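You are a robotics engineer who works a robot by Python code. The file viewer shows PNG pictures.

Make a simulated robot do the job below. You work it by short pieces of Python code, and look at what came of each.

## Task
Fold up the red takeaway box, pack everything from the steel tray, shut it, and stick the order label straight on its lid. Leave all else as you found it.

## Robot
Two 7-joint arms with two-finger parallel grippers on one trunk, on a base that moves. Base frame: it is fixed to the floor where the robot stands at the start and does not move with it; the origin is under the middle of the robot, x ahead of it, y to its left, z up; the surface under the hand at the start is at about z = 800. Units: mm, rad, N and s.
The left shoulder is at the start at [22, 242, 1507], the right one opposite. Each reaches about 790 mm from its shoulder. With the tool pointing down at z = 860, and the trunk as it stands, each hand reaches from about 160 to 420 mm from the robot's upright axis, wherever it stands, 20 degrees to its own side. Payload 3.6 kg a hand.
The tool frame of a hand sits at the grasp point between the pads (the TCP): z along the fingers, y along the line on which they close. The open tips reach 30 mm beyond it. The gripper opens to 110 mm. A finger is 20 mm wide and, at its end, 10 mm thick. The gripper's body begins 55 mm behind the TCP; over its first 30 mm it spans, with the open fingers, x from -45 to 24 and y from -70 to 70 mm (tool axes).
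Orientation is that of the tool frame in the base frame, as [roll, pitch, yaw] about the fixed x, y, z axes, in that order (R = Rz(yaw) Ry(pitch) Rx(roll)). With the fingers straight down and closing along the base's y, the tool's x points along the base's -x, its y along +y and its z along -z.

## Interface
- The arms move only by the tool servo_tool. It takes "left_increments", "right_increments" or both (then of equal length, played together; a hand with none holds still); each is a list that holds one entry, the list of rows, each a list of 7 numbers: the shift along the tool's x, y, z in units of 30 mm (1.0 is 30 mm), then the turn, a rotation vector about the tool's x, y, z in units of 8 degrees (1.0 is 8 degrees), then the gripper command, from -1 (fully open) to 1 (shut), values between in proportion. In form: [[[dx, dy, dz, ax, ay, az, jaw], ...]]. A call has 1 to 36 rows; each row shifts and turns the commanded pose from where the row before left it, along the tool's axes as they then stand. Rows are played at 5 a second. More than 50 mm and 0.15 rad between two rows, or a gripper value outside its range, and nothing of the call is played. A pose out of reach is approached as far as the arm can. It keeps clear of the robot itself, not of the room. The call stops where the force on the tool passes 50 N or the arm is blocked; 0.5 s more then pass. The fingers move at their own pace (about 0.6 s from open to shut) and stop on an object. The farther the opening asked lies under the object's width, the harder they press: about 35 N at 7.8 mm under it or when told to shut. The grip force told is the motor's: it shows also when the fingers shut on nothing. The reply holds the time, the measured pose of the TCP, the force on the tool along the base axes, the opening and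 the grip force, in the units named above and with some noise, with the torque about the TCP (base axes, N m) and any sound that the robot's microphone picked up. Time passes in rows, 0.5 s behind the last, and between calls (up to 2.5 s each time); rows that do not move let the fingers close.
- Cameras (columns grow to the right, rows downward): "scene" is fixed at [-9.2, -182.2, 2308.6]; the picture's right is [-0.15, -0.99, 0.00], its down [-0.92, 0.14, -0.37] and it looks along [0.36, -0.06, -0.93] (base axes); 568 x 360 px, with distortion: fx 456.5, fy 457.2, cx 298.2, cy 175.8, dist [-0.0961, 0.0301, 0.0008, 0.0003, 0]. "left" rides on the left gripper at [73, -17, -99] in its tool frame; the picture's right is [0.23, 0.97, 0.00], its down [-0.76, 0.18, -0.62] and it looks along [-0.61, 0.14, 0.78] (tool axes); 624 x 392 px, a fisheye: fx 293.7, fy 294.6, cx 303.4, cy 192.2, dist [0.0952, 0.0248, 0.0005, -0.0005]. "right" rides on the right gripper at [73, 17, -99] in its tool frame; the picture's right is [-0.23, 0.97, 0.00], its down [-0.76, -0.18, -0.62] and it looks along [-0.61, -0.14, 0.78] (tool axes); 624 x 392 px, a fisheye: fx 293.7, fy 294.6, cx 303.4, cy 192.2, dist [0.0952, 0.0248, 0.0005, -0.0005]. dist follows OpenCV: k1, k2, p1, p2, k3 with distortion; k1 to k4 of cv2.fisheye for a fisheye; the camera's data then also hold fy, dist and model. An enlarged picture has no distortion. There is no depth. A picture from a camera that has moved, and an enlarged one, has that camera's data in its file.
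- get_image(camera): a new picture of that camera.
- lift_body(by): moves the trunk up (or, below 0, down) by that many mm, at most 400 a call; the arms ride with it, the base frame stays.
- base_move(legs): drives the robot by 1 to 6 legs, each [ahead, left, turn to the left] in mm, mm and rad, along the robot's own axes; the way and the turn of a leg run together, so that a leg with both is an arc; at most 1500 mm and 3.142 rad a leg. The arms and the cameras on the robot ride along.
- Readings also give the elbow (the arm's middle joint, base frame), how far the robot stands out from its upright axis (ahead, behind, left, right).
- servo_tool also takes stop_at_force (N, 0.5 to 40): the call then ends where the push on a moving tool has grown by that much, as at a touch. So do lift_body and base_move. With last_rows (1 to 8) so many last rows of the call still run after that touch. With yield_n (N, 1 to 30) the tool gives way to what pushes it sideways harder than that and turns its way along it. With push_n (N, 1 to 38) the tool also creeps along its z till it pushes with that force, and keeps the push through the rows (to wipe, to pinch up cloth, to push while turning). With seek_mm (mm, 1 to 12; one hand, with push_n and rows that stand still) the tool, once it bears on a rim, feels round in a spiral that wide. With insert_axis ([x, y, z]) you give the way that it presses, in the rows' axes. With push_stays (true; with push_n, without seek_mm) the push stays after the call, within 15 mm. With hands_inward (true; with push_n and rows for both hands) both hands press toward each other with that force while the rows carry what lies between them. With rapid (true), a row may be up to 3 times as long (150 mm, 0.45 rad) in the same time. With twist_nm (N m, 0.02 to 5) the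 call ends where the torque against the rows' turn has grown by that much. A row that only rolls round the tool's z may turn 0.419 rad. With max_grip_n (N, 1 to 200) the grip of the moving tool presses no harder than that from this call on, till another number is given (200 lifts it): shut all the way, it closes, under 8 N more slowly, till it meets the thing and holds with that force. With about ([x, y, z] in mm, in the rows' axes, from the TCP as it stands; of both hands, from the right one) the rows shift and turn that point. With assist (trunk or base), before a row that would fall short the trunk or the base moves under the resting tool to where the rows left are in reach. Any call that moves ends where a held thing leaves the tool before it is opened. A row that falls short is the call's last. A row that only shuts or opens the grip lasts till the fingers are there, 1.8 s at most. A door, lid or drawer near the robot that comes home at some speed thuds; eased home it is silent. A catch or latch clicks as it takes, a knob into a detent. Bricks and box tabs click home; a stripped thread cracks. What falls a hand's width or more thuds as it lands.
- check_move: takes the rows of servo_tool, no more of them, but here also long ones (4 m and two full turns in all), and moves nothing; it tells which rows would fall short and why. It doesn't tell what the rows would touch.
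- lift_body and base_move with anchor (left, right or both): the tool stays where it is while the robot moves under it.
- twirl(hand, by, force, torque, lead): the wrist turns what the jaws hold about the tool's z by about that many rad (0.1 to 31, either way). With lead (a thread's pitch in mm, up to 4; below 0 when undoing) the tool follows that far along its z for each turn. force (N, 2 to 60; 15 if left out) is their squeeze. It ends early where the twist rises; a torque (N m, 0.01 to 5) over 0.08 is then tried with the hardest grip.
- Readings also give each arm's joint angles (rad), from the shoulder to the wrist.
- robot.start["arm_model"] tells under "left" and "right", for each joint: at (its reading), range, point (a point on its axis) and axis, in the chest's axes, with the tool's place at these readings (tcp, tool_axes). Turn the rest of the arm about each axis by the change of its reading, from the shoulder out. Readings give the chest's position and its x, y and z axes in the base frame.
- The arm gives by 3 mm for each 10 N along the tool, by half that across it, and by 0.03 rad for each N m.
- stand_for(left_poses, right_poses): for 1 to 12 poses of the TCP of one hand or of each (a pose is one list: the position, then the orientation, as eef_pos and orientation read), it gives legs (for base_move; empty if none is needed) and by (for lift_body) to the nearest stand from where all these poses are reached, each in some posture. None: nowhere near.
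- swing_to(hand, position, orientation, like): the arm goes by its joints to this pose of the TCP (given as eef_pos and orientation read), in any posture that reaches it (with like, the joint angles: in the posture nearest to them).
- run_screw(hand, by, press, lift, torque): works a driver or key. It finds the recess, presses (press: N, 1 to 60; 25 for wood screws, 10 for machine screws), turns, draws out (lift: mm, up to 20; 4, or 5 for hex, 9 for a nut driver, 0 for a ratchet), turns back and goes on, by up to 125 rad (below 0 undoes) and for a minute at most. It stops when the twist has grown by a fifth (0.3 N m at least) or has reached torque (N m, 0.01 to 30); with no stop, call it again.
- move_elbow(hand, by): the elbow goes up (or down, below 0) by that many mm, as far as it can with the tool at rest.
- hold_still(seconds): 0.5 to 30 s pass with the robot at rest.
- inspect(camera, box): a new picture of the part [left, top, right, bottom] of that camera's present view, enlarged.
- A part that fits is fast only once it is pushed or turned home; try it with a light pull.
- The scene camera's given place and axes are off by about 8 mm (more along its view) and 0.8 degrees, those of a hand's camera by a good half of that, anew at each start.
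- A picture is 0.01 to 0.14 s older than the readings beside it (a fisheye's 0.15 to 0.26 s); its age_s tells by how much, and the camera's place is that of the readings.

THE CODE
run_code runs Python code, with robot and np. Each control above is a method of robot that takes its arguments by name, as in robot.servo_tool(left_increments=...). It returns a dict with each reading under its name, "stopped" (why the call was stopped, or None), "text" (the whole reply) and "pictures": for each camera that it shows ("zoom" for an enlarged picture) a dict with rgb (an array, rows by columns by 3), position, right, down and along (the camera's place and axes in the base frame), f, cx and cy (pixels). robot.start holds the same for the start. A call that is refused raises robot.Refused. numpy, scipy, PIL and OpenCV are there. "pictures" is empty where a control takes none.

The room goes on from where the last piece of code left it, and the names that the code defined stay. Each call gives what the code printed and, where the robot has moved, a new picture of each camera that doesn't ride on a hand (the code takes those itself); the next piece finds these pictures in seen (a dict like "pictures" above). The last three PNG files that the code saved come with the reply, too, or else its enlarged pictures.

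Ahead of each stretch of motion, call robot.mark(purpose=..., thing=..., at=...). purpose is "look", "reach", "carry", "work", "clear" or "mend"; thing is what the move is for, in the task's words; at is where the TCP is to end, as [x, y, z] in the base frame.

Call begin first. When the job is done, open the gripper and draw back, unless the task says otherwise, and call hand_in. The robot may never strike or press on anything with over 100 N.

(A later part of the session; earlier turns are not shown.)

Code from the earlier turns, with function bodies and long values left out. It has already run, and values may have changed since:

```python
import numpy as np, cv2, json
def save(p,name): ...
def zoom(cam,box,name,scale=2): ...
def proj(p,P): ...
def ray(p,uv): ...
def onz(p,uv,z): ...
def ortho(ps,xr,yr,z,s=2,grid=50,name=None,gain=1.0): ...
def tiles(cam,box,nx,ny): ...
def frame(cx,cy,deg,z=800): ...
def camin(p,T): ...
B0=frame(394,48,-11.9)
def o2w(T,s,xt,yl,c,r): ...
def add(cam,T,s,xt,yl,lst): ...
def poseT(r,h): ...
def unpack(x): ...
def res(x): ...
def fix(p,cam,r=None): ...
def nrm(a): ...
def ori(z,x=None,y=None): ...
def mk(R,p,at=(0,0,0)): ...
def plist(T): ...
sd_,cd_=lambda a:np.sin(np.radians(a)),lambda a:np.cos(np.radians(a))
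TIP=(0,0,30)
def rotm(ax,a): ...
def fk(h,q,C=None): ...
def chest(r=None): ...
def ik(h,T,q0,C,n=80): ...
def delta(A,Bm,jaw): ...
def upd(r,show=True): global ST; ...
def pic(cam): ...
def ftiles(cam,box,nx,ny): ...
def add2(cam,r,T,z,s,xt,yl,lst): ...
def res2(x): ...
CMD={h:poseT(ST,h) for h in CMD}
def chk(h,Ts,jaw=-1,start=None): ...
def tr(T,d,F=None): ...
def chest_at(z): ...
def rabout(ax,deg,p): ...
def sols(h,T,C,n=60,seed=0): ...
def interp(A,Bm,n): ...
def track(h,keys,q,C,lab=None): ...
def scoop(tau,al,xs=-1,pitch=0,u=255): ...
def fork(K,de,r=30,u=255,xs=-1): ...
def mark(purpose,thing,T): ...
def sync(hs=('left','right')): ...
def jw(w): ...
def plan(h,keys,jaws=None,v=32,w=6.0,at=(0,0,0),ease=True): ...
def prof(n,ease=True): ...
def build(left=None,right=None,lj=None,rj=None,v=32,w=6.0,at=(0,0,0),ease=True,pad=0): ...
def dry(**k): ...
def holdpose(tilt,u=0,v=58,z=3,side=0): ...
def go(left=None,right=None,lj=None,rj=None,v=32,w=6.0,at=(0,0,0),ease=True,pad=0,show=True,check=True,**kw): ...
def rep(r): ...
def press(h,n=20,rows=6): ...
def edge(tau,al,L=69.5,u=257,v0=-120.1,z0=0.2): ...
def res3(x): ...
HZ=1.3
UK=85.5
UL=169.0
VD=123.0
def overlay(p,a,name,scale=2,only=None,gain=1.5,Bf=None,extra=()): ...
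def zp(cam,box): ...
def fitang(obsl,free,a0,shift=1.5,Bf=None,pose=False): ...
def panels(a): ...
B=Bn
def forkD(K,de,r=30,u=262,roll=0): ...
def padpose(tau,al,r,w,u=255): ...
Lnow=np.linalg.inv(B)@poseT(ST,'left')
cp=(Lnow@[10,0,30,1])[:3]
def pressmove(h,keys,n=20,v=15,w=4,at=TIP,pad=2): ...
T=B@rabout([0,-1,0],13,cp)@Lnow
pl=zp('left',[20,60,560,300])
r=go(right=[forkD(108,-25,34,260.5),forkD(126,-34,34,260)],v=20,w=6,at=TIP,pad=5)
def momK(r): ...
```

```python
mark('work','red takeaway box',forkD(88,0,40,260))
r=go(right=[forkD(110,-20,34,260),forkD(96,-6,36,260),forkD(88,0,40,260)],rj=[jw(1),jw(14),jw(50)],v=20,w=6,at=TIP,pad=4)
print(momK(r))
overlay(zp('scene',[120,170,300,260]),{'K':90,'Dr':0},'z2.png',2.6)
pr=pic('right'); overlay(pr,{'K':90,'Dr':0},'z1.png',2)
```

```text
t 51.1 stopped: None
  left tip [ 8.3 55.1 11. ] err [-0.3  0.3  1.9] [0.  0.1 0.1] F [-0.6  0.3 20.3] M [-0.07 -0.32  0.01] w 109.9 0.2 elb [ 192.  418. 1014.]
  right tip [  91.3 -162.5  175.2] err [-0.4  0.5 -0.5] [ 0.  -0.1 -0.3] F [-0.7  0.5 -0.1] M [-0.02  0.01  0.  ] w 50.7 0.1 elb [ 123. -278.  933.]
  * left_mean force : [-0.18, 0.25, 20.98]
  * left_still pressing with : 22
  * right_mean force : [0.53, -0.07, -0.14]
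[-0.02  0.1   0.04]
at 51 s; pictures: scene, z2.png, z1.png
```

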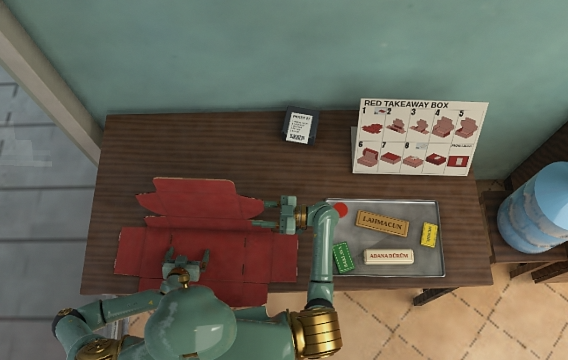

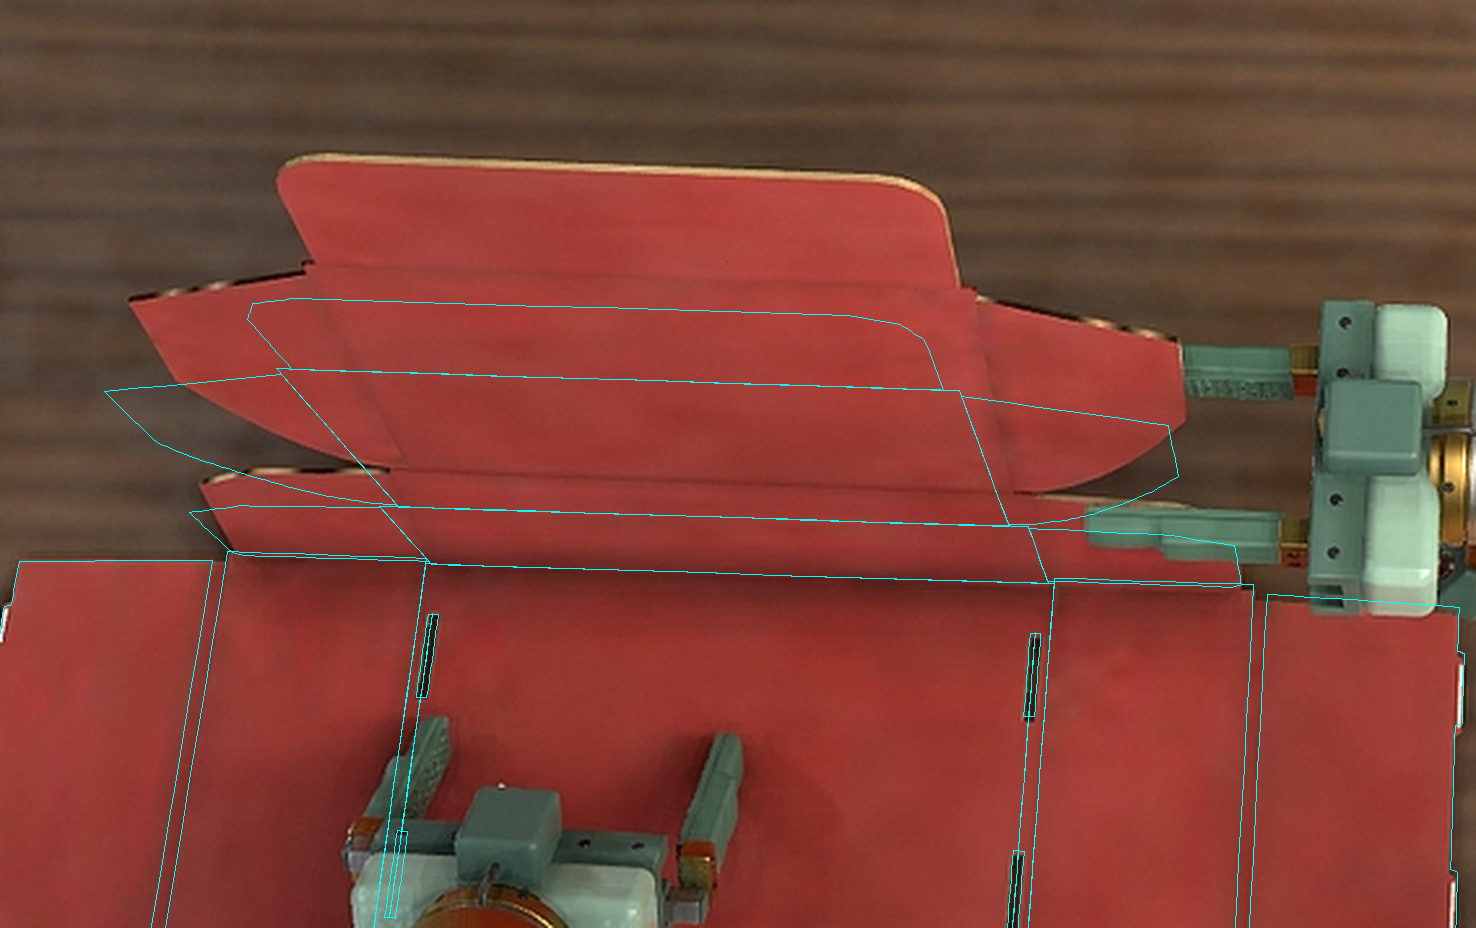

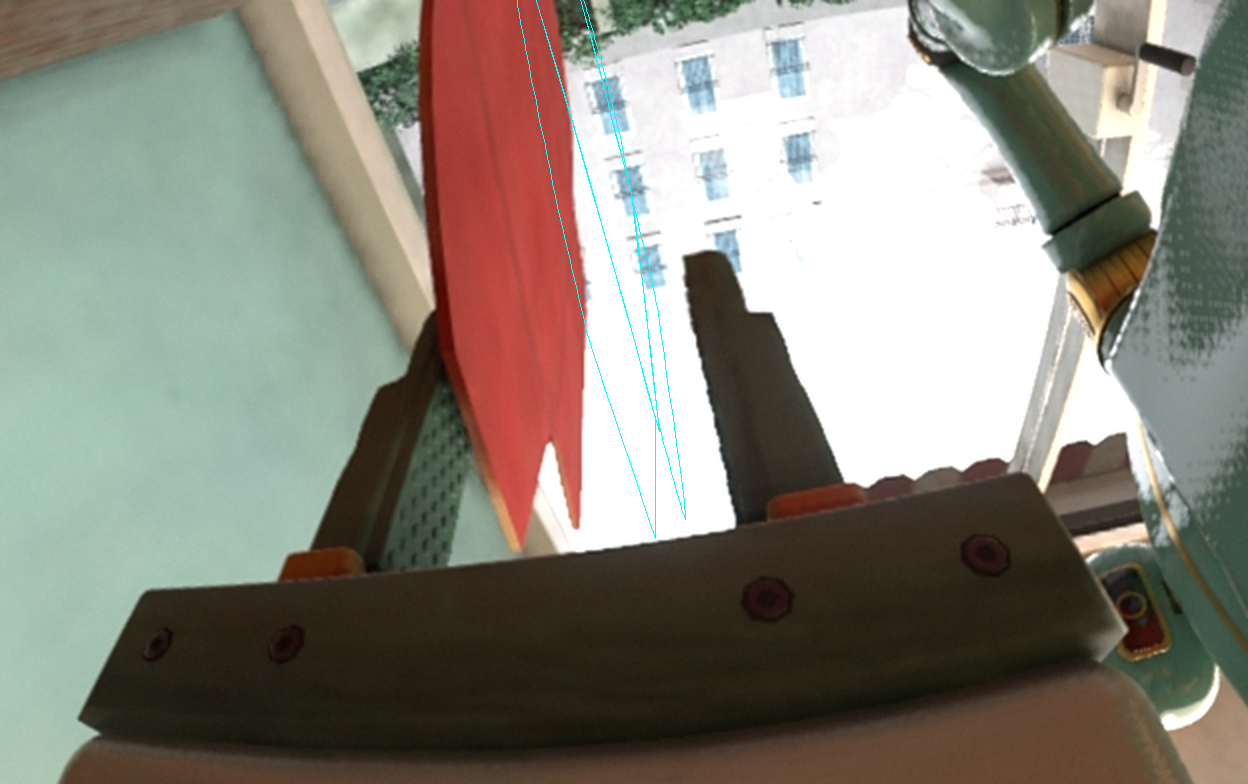

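```python
ps=zp('scene',[120,170,300,260]); save(ps,'tmp.png')
a,_=fitang([(ps,2.6,[('dustl',7,129,301),('dustr',7,1180,342),('lid',2,303,264),('lid',1,976,290),('earbl',3,200,485),('dustr',0,1012,492),('dustl',0,405,467),('scr',0,1035,634),('scl',0,433,614),('innerl',2,19,561)]),(pr,2,[('dustr',7,518,548),('dustr',6,447,358),('lid',1,577,529)])],['K','L','Dr','Dl'],{'K':80})
r=robot.hold_still(seconds=3); upd(r); print(momK(r))
```

```text
{'K': (np.float64(79.5), np.float64(0.3)), 'L': (np.float64(2.1), np.float64(0.4)), 'Dr': (np.float64(-0.7), np.float64(0.3)), 'Dl': (np.float64(-1.6), np.float64(0.5))} rest [ 0.1  1.2  0.   6.3 17.6  2.9] rms 9.56
t 54.1 stopped: None
  left tip [ 8.3 55.1 11. ] err [-0.3  0.3  1.9] [0.  0.1 0.1] F [ 0.5  0.8 21.1] M [-0.06 -0.34  0.  ] w 109.9 0.1 elb [ 192.  418. 1014.]
  right tip [  90.6 -163.2  173.8] err [-1.1 -0.2 -1.9] [ 0.  -0.1 -0.2] F [ 0.6 -0.2  0.4] M [ 0.04  0.02 -0.03] w 50.7 0.3 elb [ 123. -278.  933.]
  * left_mean force : [-0.13, 0.1, 20.97]
  * left_still pressing with : 22
  * right_mean force : [0.41, -0.01, -0.03]
[ 0.03  0.09 -0.  ]
at 54 s; pictures: scene, tmp.png
```

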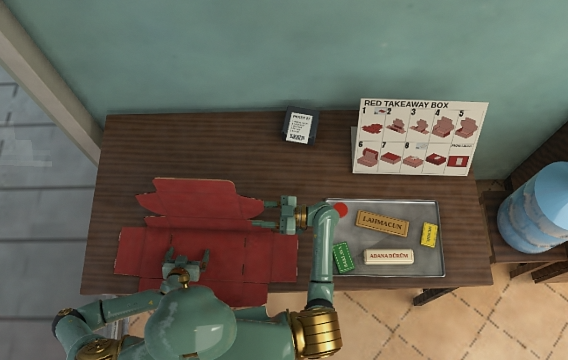

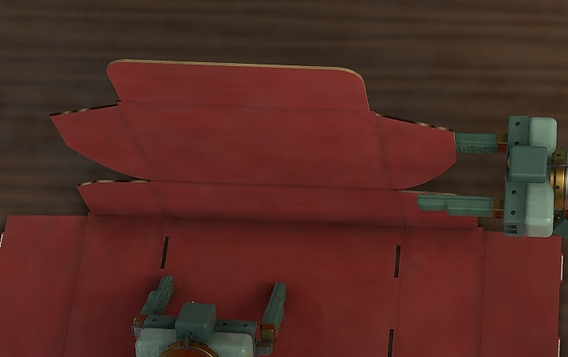

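```python
mark('work','red takeaway box',forkD(80,0,40,260))
r=go(right=[forkD(80,0,40,260)],rj=-1.,v=8,w=3,at=TIP,pad=6)
print(momK(r))
ps=zp('scene',[120,150,300,260]); overlay(ps,{'K':70},'z2.png',2.6,extra=[{'K':60}],only=['lid','dust','earb'])
pr=pic('right'); overlay(pr,{'K':70},'z1.png',2,extra=[{'K':60}],only=['lid','dust','earb'])
```

```text
t 56.4 stopped: None
  left tip [ 8.3 55.1 11. ] err [-0.3  0.3  1.9] [0.  0.1 0.1] F [ 0.1 -0.7 21.3] M [-0.04 -0.31  0.01] w 109.9 0.1 elb [ 192.  418. 1014.]
  right tip [ 114.6 -163.3  172.1] err [-1.3 -0.3 -1. ] [-0.1  0.  -0.3] F [ 0.5  0.3 -0.5] M [ 0.01  0.01 -0.06] w 109.6 0.1 elb [ 147. -280.  937.]
  * left_mean force : [-0.15, 0.39, 21.23]
  * left_still pressing with : 22
  * right_mean force : [0.36, -0.09, 0.07]
[ 0.01  0.07 -0.03]
at 56 s; pictures: scene, z2.png, z1.png
```

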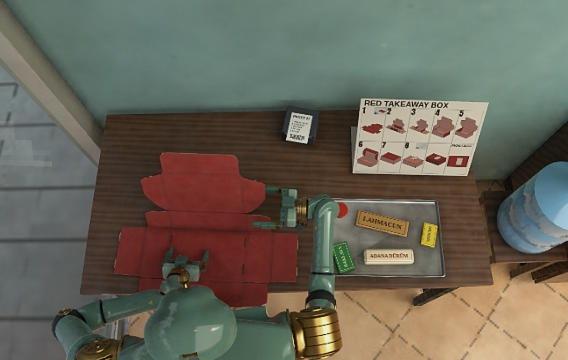

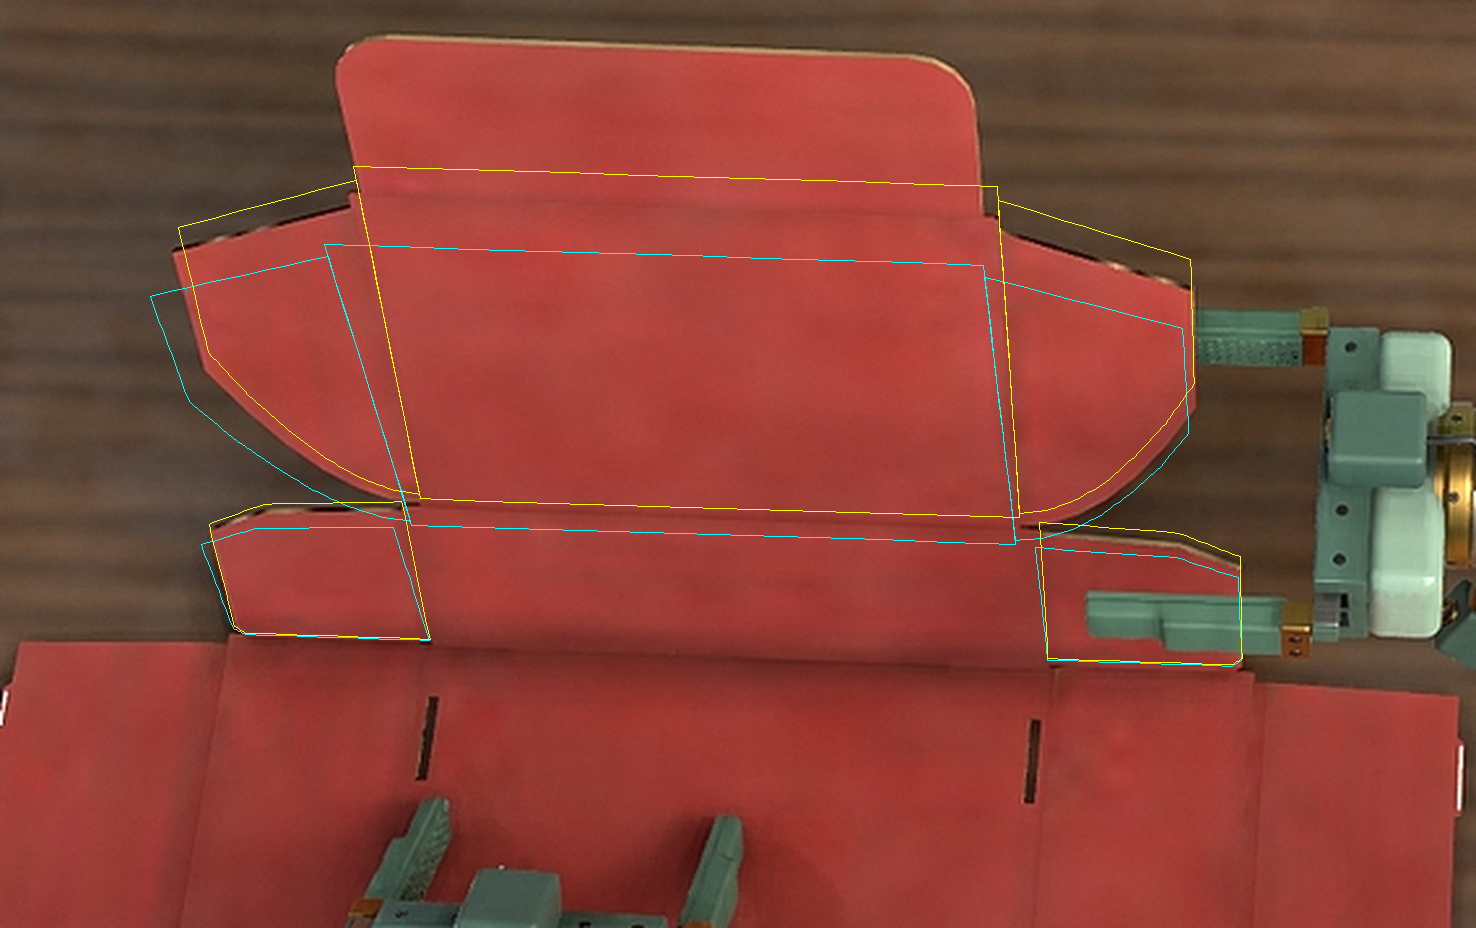

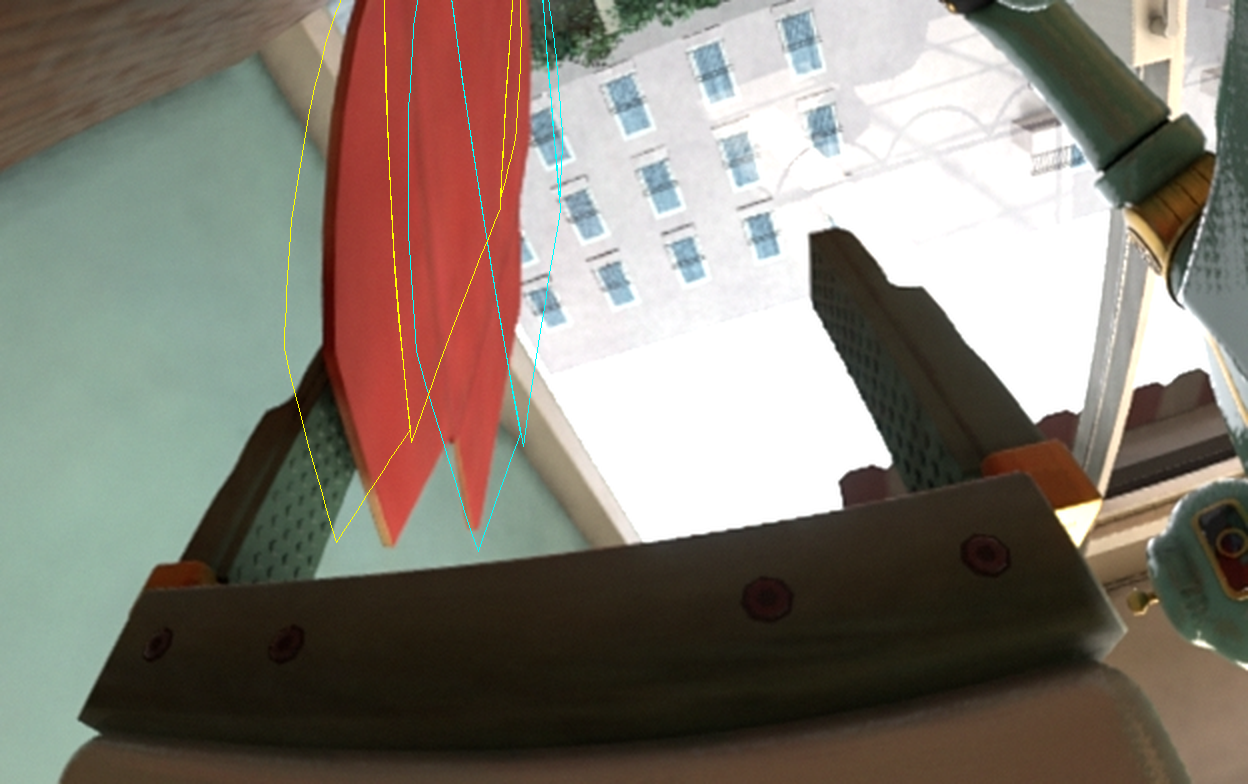

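```python
def forkL(K,L,de,r=30,u=260):
    T=mk(ori([0,cd_(de),-sd_(de)],x=[-1,0,0]),[u,-VD-r*cd_(de),HZ+r*sd_(de)],TIP)
    return B@rabout([0,-1,0],K,[UK,0,HZ])@rabout([0,-1,0],L,[UL,0,HZ])@T
ks=[forkL(100,-3,-4),forkL(116,-14,-8),forkL(132,-26,-12),forkL(143,-34,-14),forkL(152,-40,-15)]
print(chk('right',ks))
mark('work','red takeaway box',ks[-1])
r=go(right=[forkL(82,0,0,35),forkL(85,0,0,30)],rj=[jw(30),1.],v=4,w=2,at=TIP,ease=False,pad=4,max_grip_n=35)
r=go(right=ks[:3],v=12,w=5,at=TIP,pad=3); print(momK(r))
overlay(zp('scene',[120,190,300,300]),{'K':132,'L':-26,'Dr':-12},'z2.png',2.6)
overlay(pic('left'),{'K':132,'L':-26,'Dr':-12},'z1.png',2)
```

```text
every row is in reach
t 58.3 stopped: None
  left tip [ 8.5 54.4 11. ] err [-0.  -0.4  1.9] [0.  0.1 0.1] F [-0.7 -0.  20.7] M [-0.1  -0.34  0.01] w 109.9 0.0 elb [ 192.  418. 1014.]
  right tip [ 101.4 -155.6  175.6] err [ 0.5 -2.6  0.5] [ 0.   0.  -0.5] F [ 1.  -5.6 -0.2] M [-0.08 -0.15 -0.04] w 2.5 35.2 elb [ 131. -273.  934.]
  * left_mean force : [0.17, -0.06, 20.79]
  * left_still pressing with : 22
  * right_mean force : [0.3, -5.71, 0.05]
t 61.0 stopped: None
  left tip [ 8.4 54.4 10.2] err [-0.1 -0.4  1.1] [0.  0.1 0.1] F [-0.2  0.3 20.8] M [-0.09 -0.29 -0.06] w 109.9 0.0 elb [ 192.  418. 1014.]
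  right tip [  10.7 -154.9  155.6] err [-0.1 -2.7  3.1] [-0.1 -0.9 -0.5] F [ 0.9 -6.5  8.8] M [-0.23 -0.56 -0.26] w 2.4 35.3 elb [  84. -279.  927.]
  * left_mean force : [-0.08, 0.02, 20.58]
  * left_still pressing with : 22
  * right_mean force : [-1.2, -6.19, 9.85]
[0.14 0.13 0.18]
at 61 s; pictures: scene, z2.png, z1.png
```

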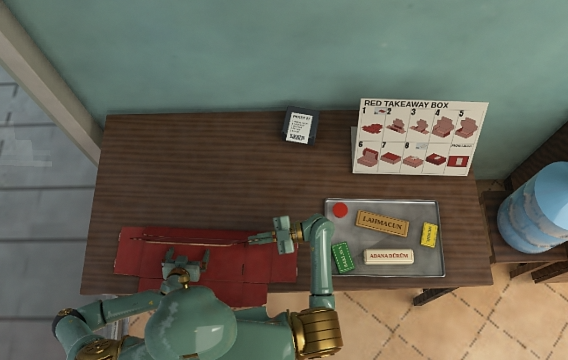

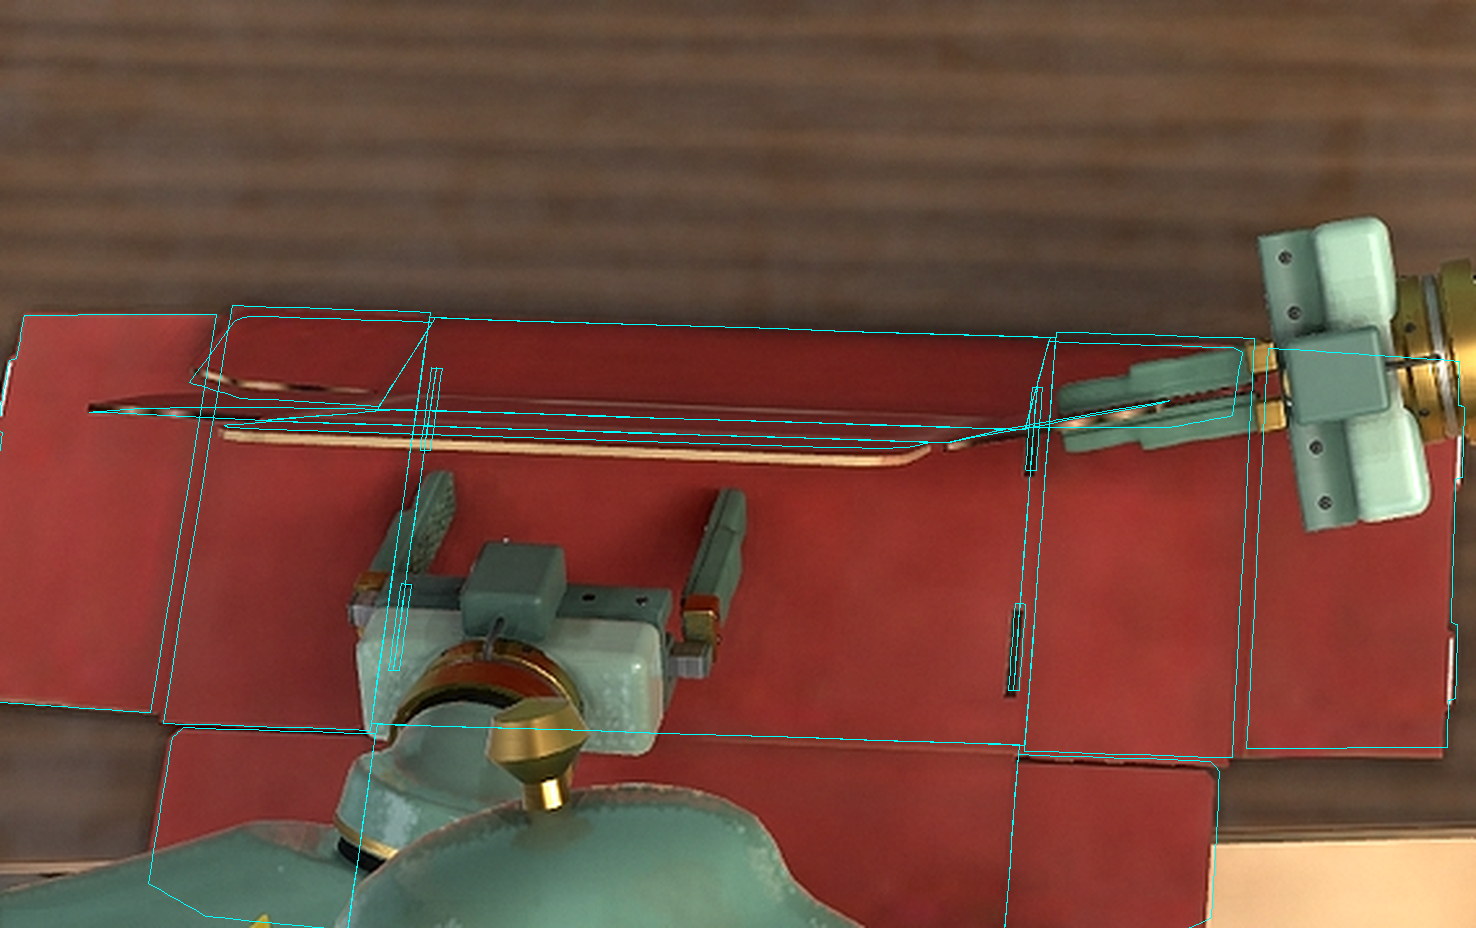

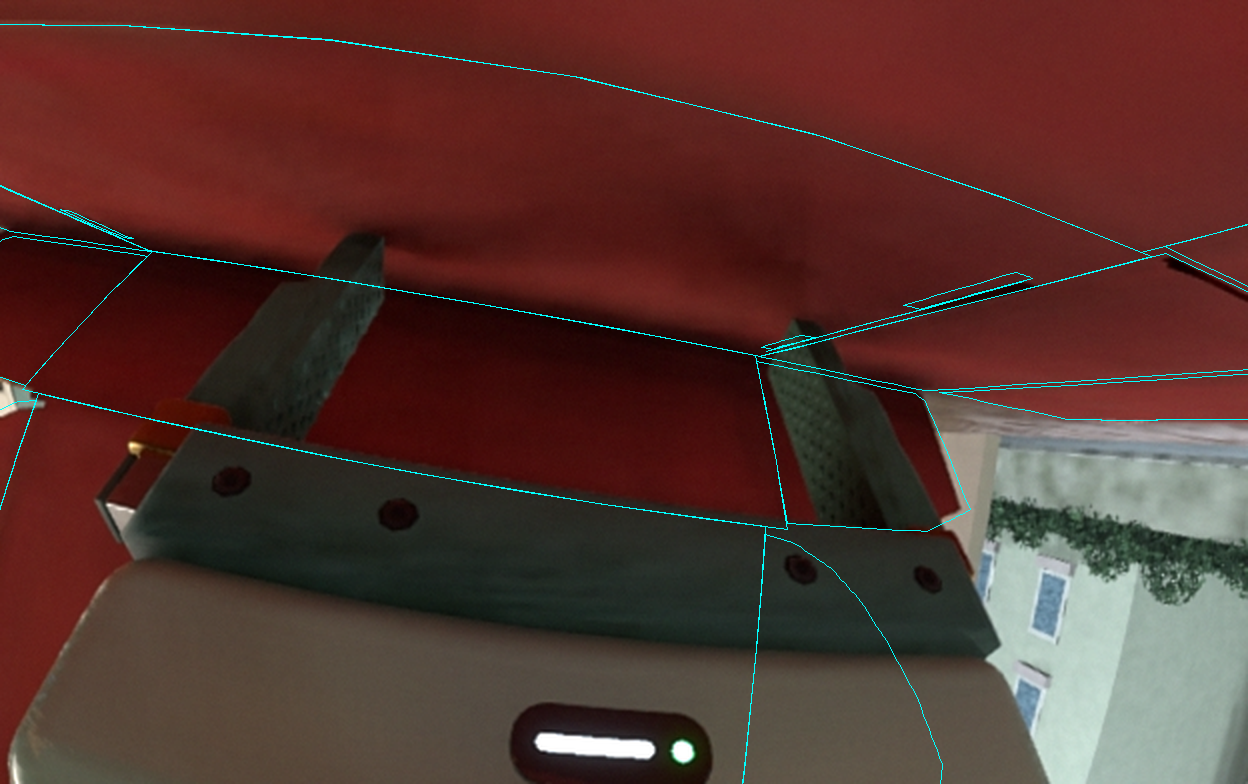

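```python
ks=[forkL(144,-34,-14,32.5),forkL(156,-43,-15,33)]
mark('work','red takeaway box',ks[-1])
r=go(right=ks,v=12,w=5,at=TIP,pad=3); print(momK(r))
for i in range(2):
    r=robot.hold_still(seconds=2); upd(r,False); print(momK(r),np.linalg.inv(B)[:3,:3]@r['right_mean force'])
overlay(zp('scene',[120,190,300,300]),{'K':150,'L':-36,'Dr':-15},'z2.png',2.6)
overlay(pic('left'),{'K':150,'L':-36,'Dr':-15},'z1.png',2)
```

```text
t 62.7 stopped: None
  left tip [ 7.6 53.9  9.5] err [-1.  -0.8  0.3] [-0.  -0.1 -0. ] F [-0.6  0.6 22. ] M [-0.02 -0.32  0.06] w 109.9 0.2 elb [ 192.  418. 1014.]
  right tip [ -19.4 -154.   130.2] err [-1.1  0.8  7.1] [ 1.7 -1.4 -0.3] F [-5.8 -3.2 24.8] M [ 0.42 -0.51 -0.24] w 2.4 34.2 elb [  62. -269.  929.]
  * left_mean force : [-0.34, 0.95, 22.02]
  * left_still pressing with : 22
  * right_mean force : [-6.64, -2.37, 27.79]
[-0.78  1.42 -0.25]
[-0.    0.75  0.19] [-4.6  -3.82 17.19]
[0.13 0.59 0.17] [-4.33 -3.81 14.97]
at 67 s; pictures: scene, z2.png, z1.png
```

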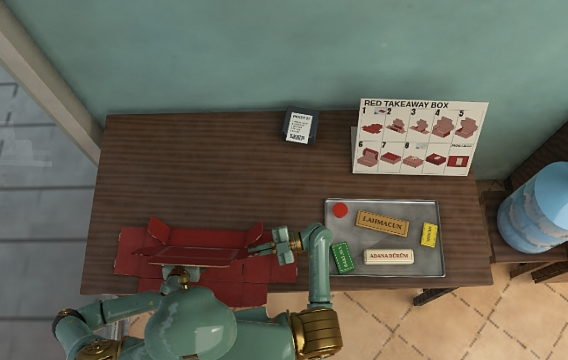

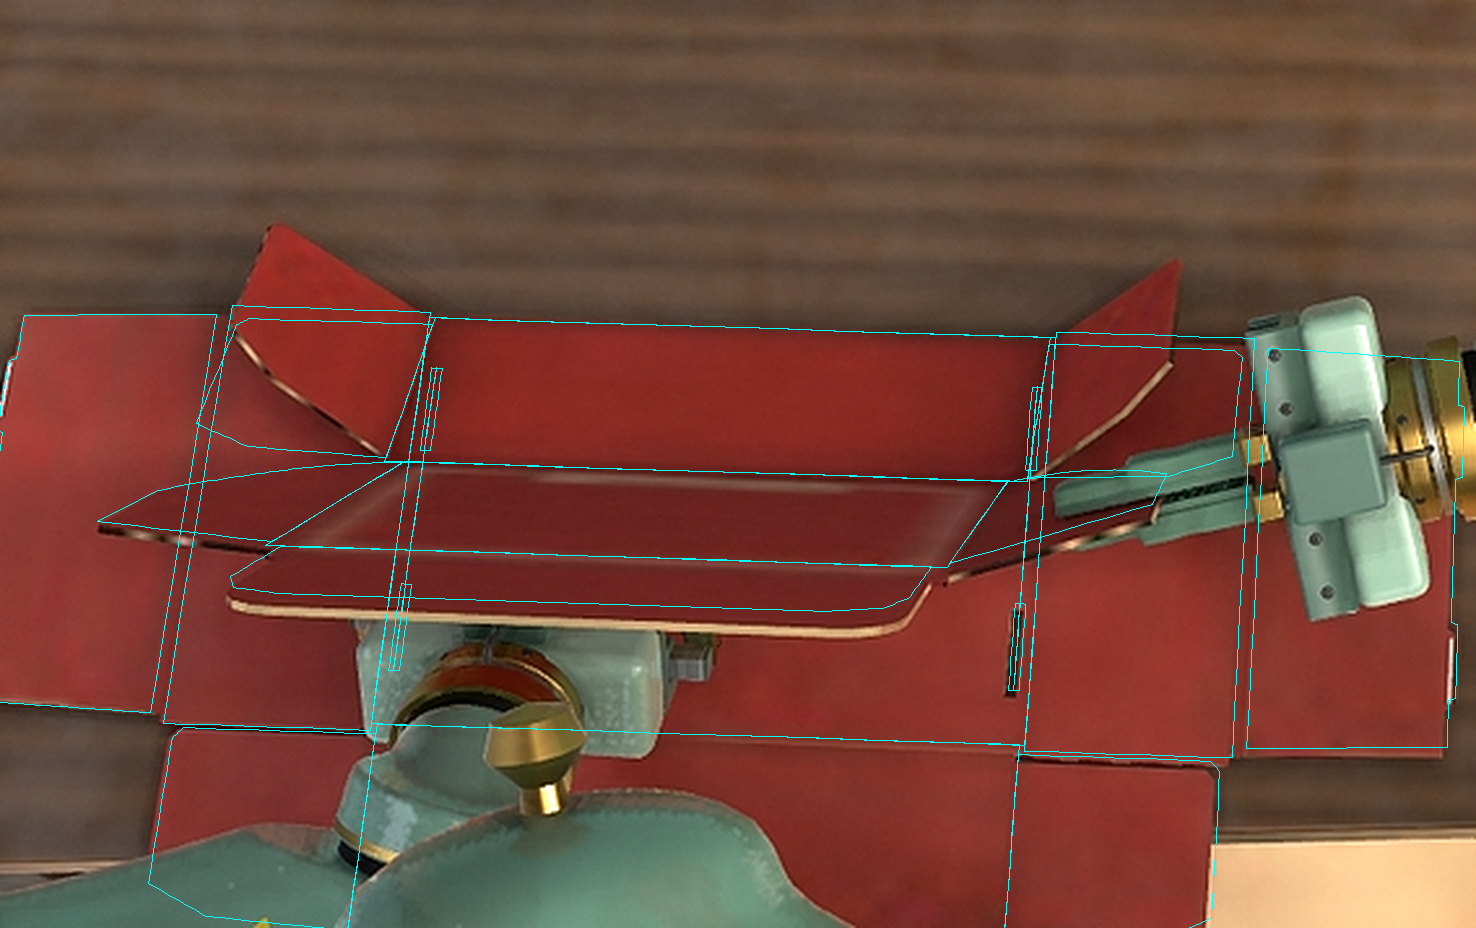

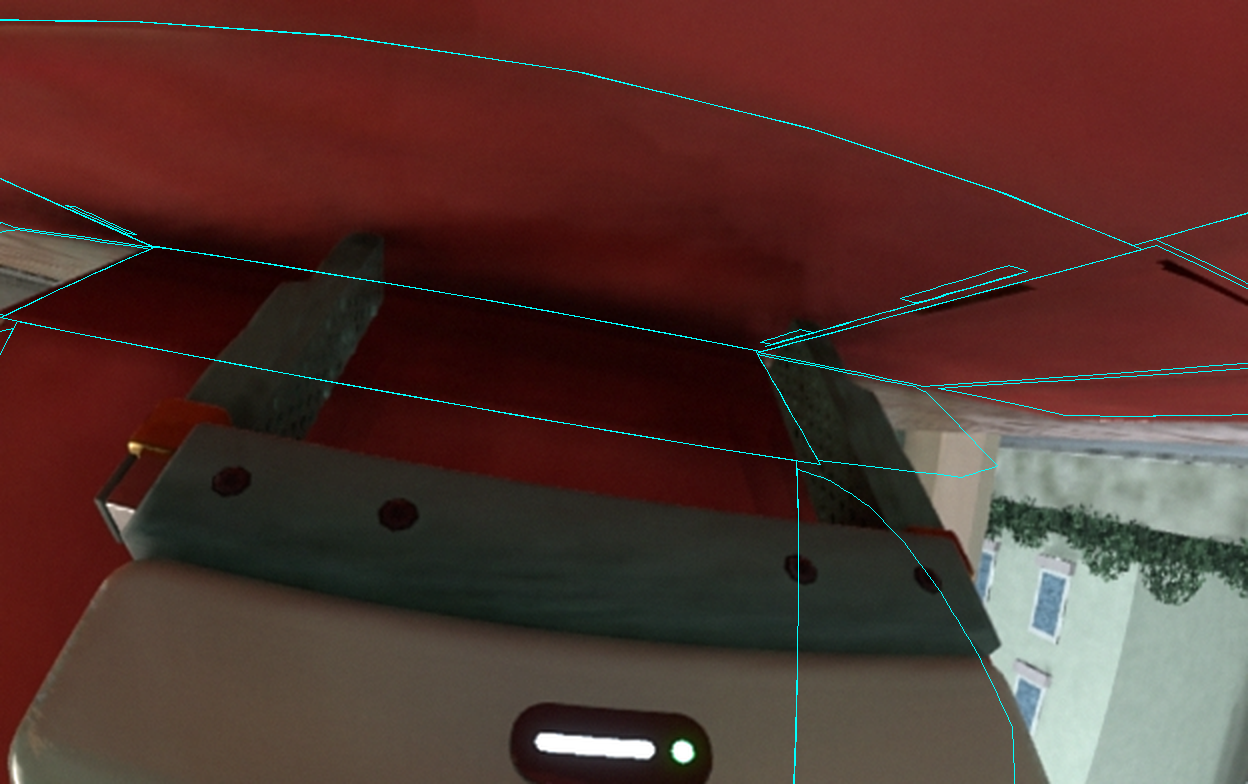

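```python
ks=[forkL(140,-31,-13,33),forkL(120,-18,-8,33),forkL(102,-7,-3,34),forkL(88,-2,0,40)]
mark('work','red takeaway box',ks[-1])
r=go(right=ks,rj=[1,1,jw(4),jw(90)],v=14,w=5,at=TIP,pad=4); print(momK(r))
ps=zp('scene',[120,150,300,270]); overlay(ps,{'K':90},'z2.png',2.6,extra=[{'K':80}],only=['lid','dust','earb','sc'])
pr=pic('right'); overlay(pr,{'K':90},'z1.png',2,extra=[{'K':80}],only=['lid','dust','earb'])
```

```text
t 70.3 stopped: None
  left tip [ 9.4 54.2 10.1] err [ 0.8 -0.5  0.8] [-0.  -0.2 -0.2] F [-0.1 -0.  23. ] M [-0.01 -0.4  -0.01] w 109.9 0.0 elb [ 192.  418. 1014.]
  right tip [  93.8 -162.   176. ] err [-0.9  1.   0.5] [ 0.  -0.3 -0. ] F [-0.8 -0.8  0.2] M [ 0.01 -0.02  0.01] w 90.0 0.1 elb [ 129. -278.  935.]
  * left_mean force : [0.21, 0.15, 23.03]
  * left_still pressing with : 22
  * right_mean force : [0.02, -0.04, 0.02]
[ 0.02 -0.01  0.01]
at 70 s; pictures: scene, z2.png, z1.png
```

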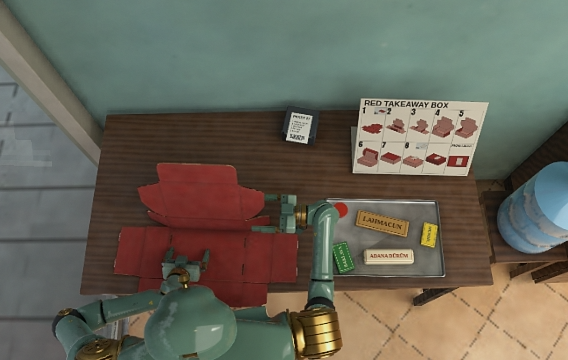

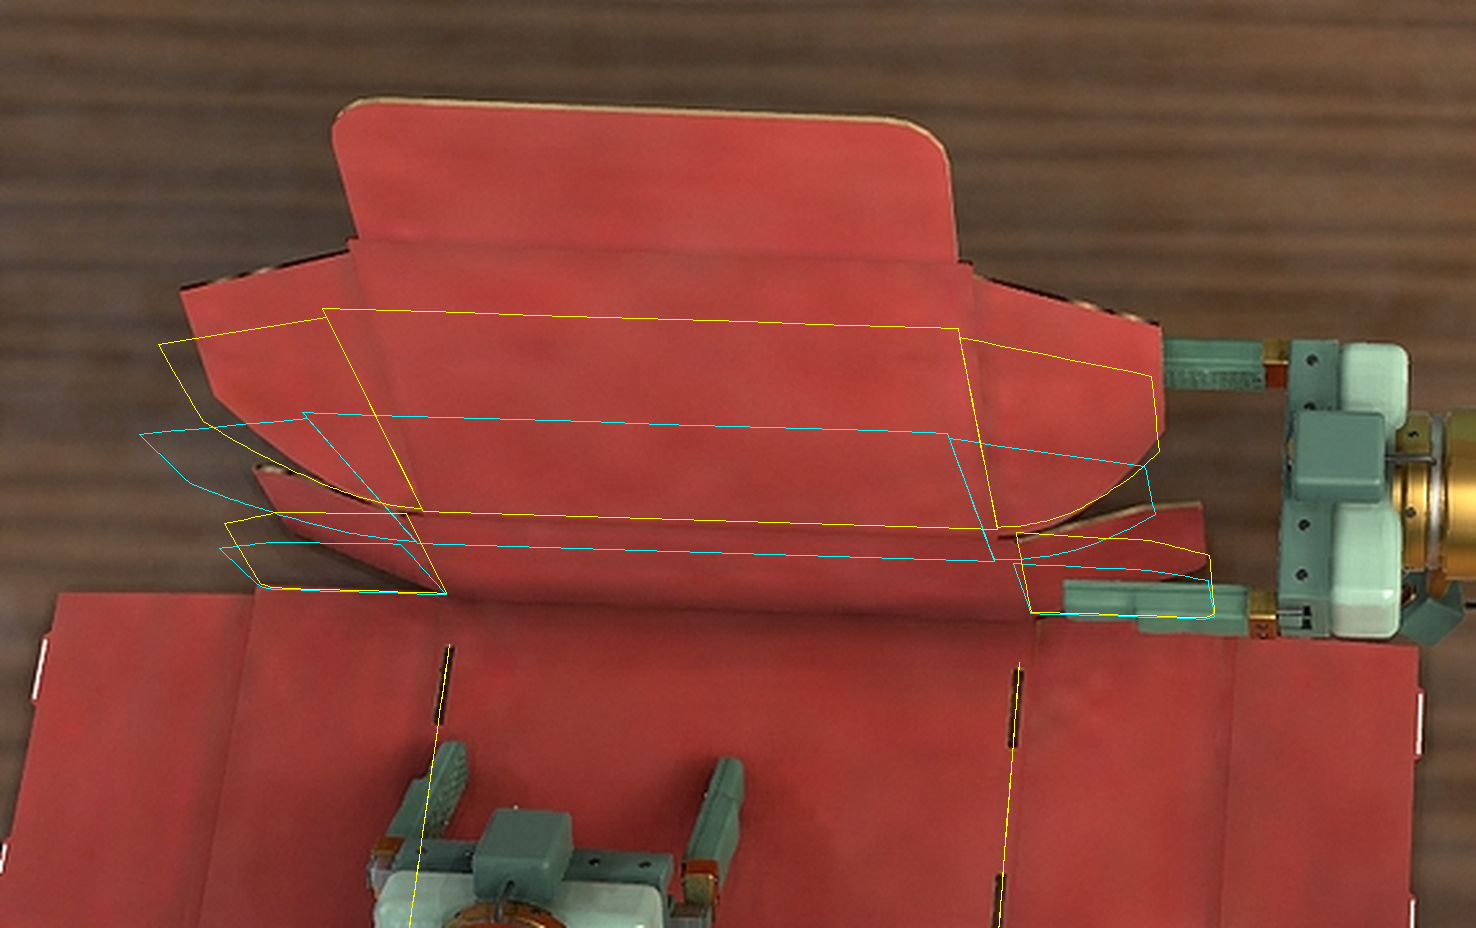

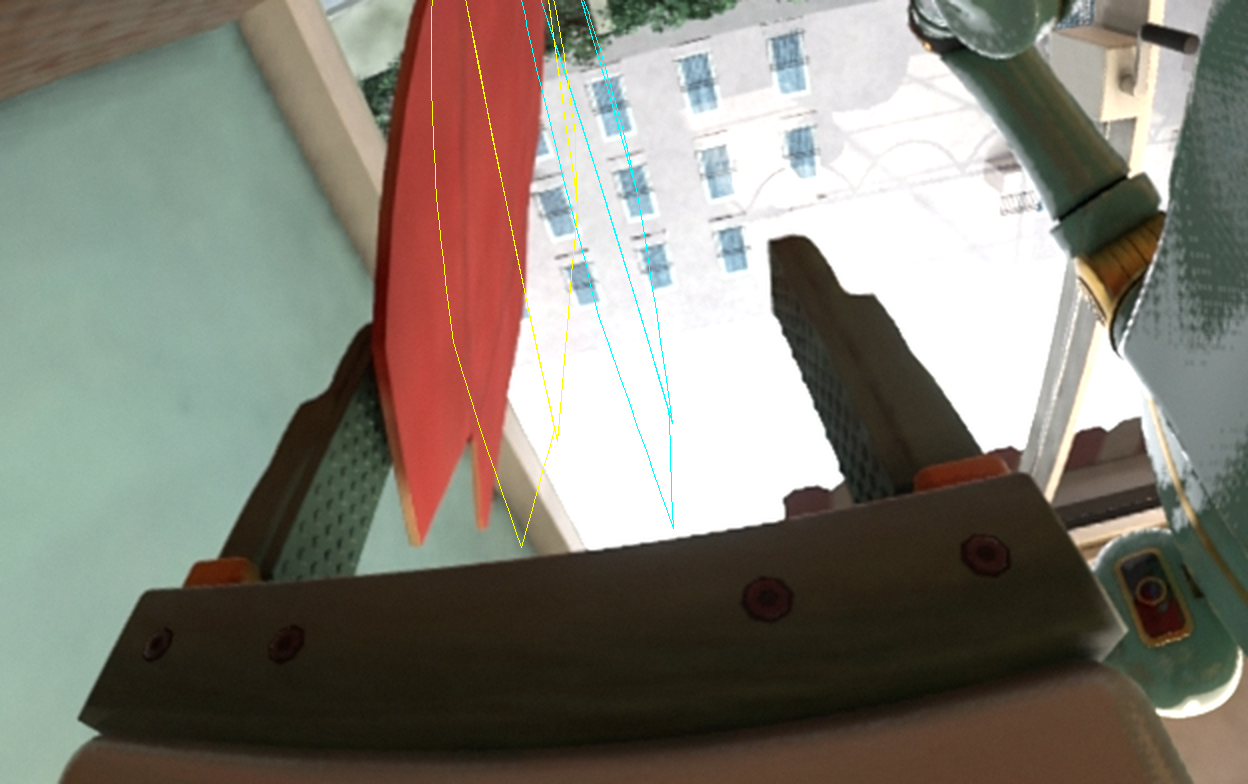

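```python
a,Bn=fitang([(ps,2.6,[('dustl',7,180,291),('dustr',7,1161,324),('lid',2,347,239),('lid',1,972,263),('earbl',3,252,468),('earbr',3,1202,503),('dustr',0,1000,537),('dustl',0,421,512),('scr',0,1019,669),('scr',1,1013,748),('scl',0,450,647),('scl',1,438,725),('innerl',2,58,593),('innerr',2,1419,647)])],['K','L','Dr','Dl','Ebl','Ebr'],{'K':80,'L':-10},pose=True,shift=.3)
ps2=zp('scene',[100,215,320,325]); overlay(ps2,a,'z1.png',2.6,Bf=Bn)
```

```text
{'K': (np.float64(81.0), np.float64(0.3)), 'L': (np.float64(-13.7), np.float64(0.5)), 'Dr': (np.float64(-1.3), np.float64(0.6)), 'Dl': (np.float64(1.0), np.float64(0.6)), 'Ebl': (np.float64(-20.6), np.float64(0.4)), 'Ebr': (np.float64(-21.6), np.float64(0.4))} rest [ 0.  -0.  -0.  -2.   0.2 -0.5] rms 0.82
at 70 s; pictures: z1.png
```

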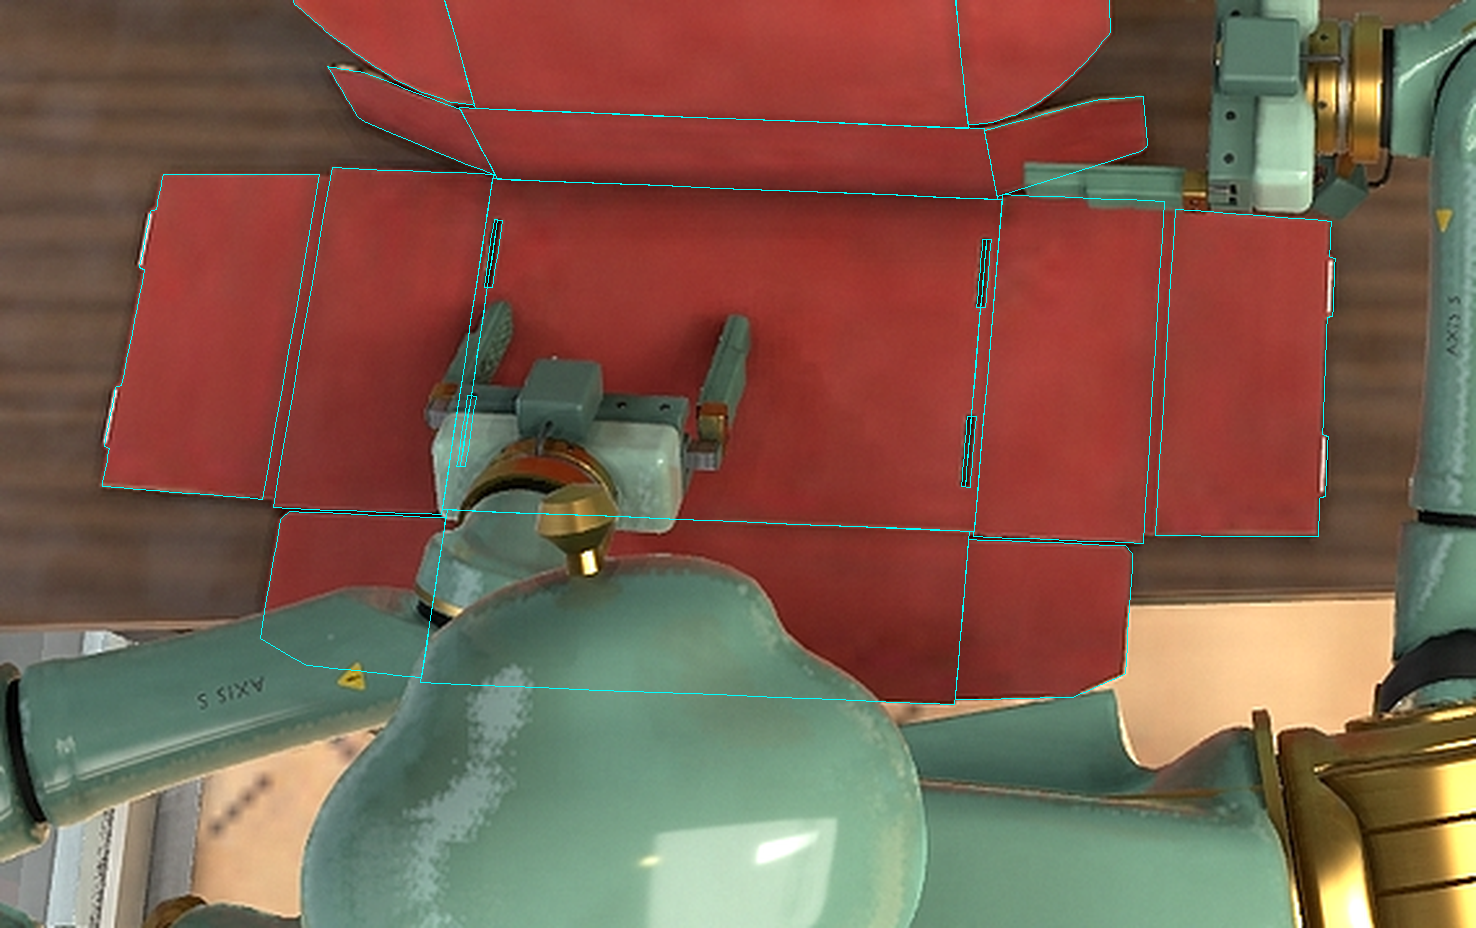

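```python
B=Bn; ANG=dict(a)
pm=zp('scene',[120,190,300,300])
fitang([(pm,2.6,[('earbr',2,1180,262),('earbr',3,1173,364),('earbl',2,272,225),('earbl',3,236,337),('earbl',5,383,455),('lid',1,945,583),('dustl',7,98,530)])],['K','L','Ebl','Ebr'],{'K':150,'L':-36,'Ebl':-50,'Ebr':-50},shift=.3)
def boxpts(x,y,z,st=5):
    g=[np.linspace(a,b_,max(2,int(np.ceil(abs(b_-a)/st))+1)) for a,b_ in(x,y,z)]
    P=np.stack(np.meshgrid(*g,indexing='ij'),-1); m=np.zeros(P.shape[:3],bool); m[[0,-1]]=1; m[:,[0,-1]]=1; m[:,:,[0,-1]]=1; return P[m]
def sph(cn,r,n=260):
    i=np.arange(n)+.5; ph=np.arccos(1-2*i/n); th=np.pi*(1+5**.5)*i
    return np.array(cn)+r*np.stack([np.cos(th)*np.sin(ph),np.sin(th)*np.sin(ph),np.cos(ph)],1)
from functools import lru_cache
@lru_cache(None)
def grip(h,w):
    s=-1 if h=='left' else 1; a=w/2
    G={'tip':np.vstack([boxpts((-10,10),(k*a,k*(a+10)),(0,30),4) for k in(1,-1)]),
       'shank':np.vstack([boxpts((-10,10),(k*a,k*(a+18)),(-55,0)) for k in(1,-1)]),
       'body':np.vstack([boxpts((-24,24),(-max(57,a+18),max(57,a+18)),(-108,-55),6),boxpts((-45,-24),(-19,19),(-98,-58),6)]),
       'cam':np.vstack([sph((81,s*19,-110),24,120),np.linspace((35,s*8,-125),(81,s*19,-112),8)]),
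       'wrist':np.vstack([sph((0,0,-135),40),sph((0,0,-185),60,400)])}
    return G
def pdist(P,poly):
    o=poly[0]; n=nrm(np.cross(poly[1]-poly[0],poly[len(poly)//2+ (len(poly)==4)]-poly[0])); e1=nrm(poly[1]-o); e2=np.cross(n,e1)
    q=np.stack([(poly-o)@e1,(poly-o)@e2],1); x=np.stack([(P-o)@e1,(P-o)@e2],1); dn=(P-o)@n
    a=q; b_=np.roll(q,-1,0); ab=b_-a; t=np.clip(((x[:,None]-a)*ab).sum(-1)/(ab*ab).sum(-1),0,1)
    d=np.linalg.norm(x[:,None]-a-t[...,None]*ab,axis=-1).min(1)
    cr=((a[:,1]>x[:,None,1])!=(b_[:,1]>x[:,None,1]))&(x[:,None,0]<ab[:,0]*(x[:,None,1]-a[:,1])/np.where(abs(ab[:,1])<1e-9,1e-9,ab[:,1])+a[:,0])
    d=np.where(cr.sum(1)%2==1,0,d); return np.hypot(d,dn)-1.5
TE=[(B0.copy(),)]
tb=[(frame(386.45,50.33,-12.46)@[u,v,0,1])[:2] for u,v in((-139,210),(-115,-212))]
TN=nrm([ (tb[0]-tb[1])[1],-(tb[0]-tb[1])[0]]); TN=TN if TN[0]>0 else -TN
def tdist(Pw):
    a=np.maximum(-(Pw[:,:2]-tb[0])@TN,0); z=Pw[:,2]-800
    return np.where(a>0,np.hypot(a,np.maximum(z,0)),z)
def clear(h,T,w,ang,other=None,lim=10,Bf=None):
    Bf=B if Bf is None else Bf; Tb=np.linalg.inv(Bf)@T; P=panels(ang); out=[]
    if other is not None:
        from scipy.spatial import cKDTree
        oh='left' if h=='right' else 'right'; O=np.vstack(list(grip(oh,int(other[1])).values()))@other[0][:3,:3].T+other[0][:3,3]; tree=cKDTree(O)
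    for part,G in grip(h,int(round(w))).items():
        X=G@Tb[:3,:3].T+Tb[:3,3]; W=G@T[:3,:3].T+T[:3,3]
        for n,pl in P.items():
            if n.startswith('s') and not n.startswith('side'): continue
            if np.linalg.norm(X.mean(0)-pl.mean(0))>300: continue
            d=pdist(X,pl).min()
            if d<lim: out.append(f'{part}-{n}:{d:.0f}')
        d=tdist(W).min()
        if d<lim: out.append(f'{part}-table:{d:.0f}')
        if other is not None:
            d=tree.query(W)[0].min()
            if d<lim+10: out.append(f'{part}-OTHER:{d:.0f}')
    return ' '.join(out)
def tool(p,tu=0,tv=0,yaw=0,at=TIP,Bf=None):
    """hand leans toward the robot by tu, toward the left by tv; camera toward the robot, turned by yaw"""
    z=nrm([np.tan(np.radians(tu)),-np.tan(np.radians(tv)),-1]); 
    return (B if Bf is None else Bf)@mk(ori(z,x=[-cd_(yaw),-sd_(yaw),0]),p,at)
HR=tool([18,-68,3])
rk=[tr(CMD['right'],[0,-48,8],B),tool([35,-215,165],0,-62,-10),tool([18,-130,110],0,-25),tool([18,-75,45],0,-3),tool([18,-68,9])]
print(chk('right',rk))
A=CMD['right']
for T in rk:
    for Tm in interp(A,T,3): print((np.linalg.inv(B)@Tm@[0,0,30,1])[:3].round(),clear('right',Tm,90,ANG,(CMD['left'],110)))
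    A=T
```

```text
{'K': (np.float64(151.6), np.float64(0.3)), 'L': (np.float64(-37.0), np.float64(0.4)), 'Ebl': (np.float64(-45.5), np.float64(0.4)), 'Ebr': (np.float64(-45.6), np.float64(0.3))} rest [-0.6  0.3 -0.1] rms 3.04
every row is in reach
[  98. -178.  178.] tip-dustr:-0
[  98. -194.  181.] tip-dustr:-1
[  98. -210.  184.] 
[  80. -211.  177.] 
[  59. -213.  171.] 
[  35. -215.  165.] 
[  29. -186.  146.] 
[  23. -157.  127.] 
[  18. -130.  110.] 
[  18. -112.   88.] 
[ 18. -93.  66.] 
[ 18. -75.  45.] tip-OTHER:19
[ 18. -73.  33.] tip-OTHER:12
[ 18. -70.  21.] tip-OTHER:5
[ 18. -68.   9.] tip-base:6 tip-table:9 tip-OTHER:3 shank-OTHER:12
at 70 s; pictures: scene, 223_zoom.png
```

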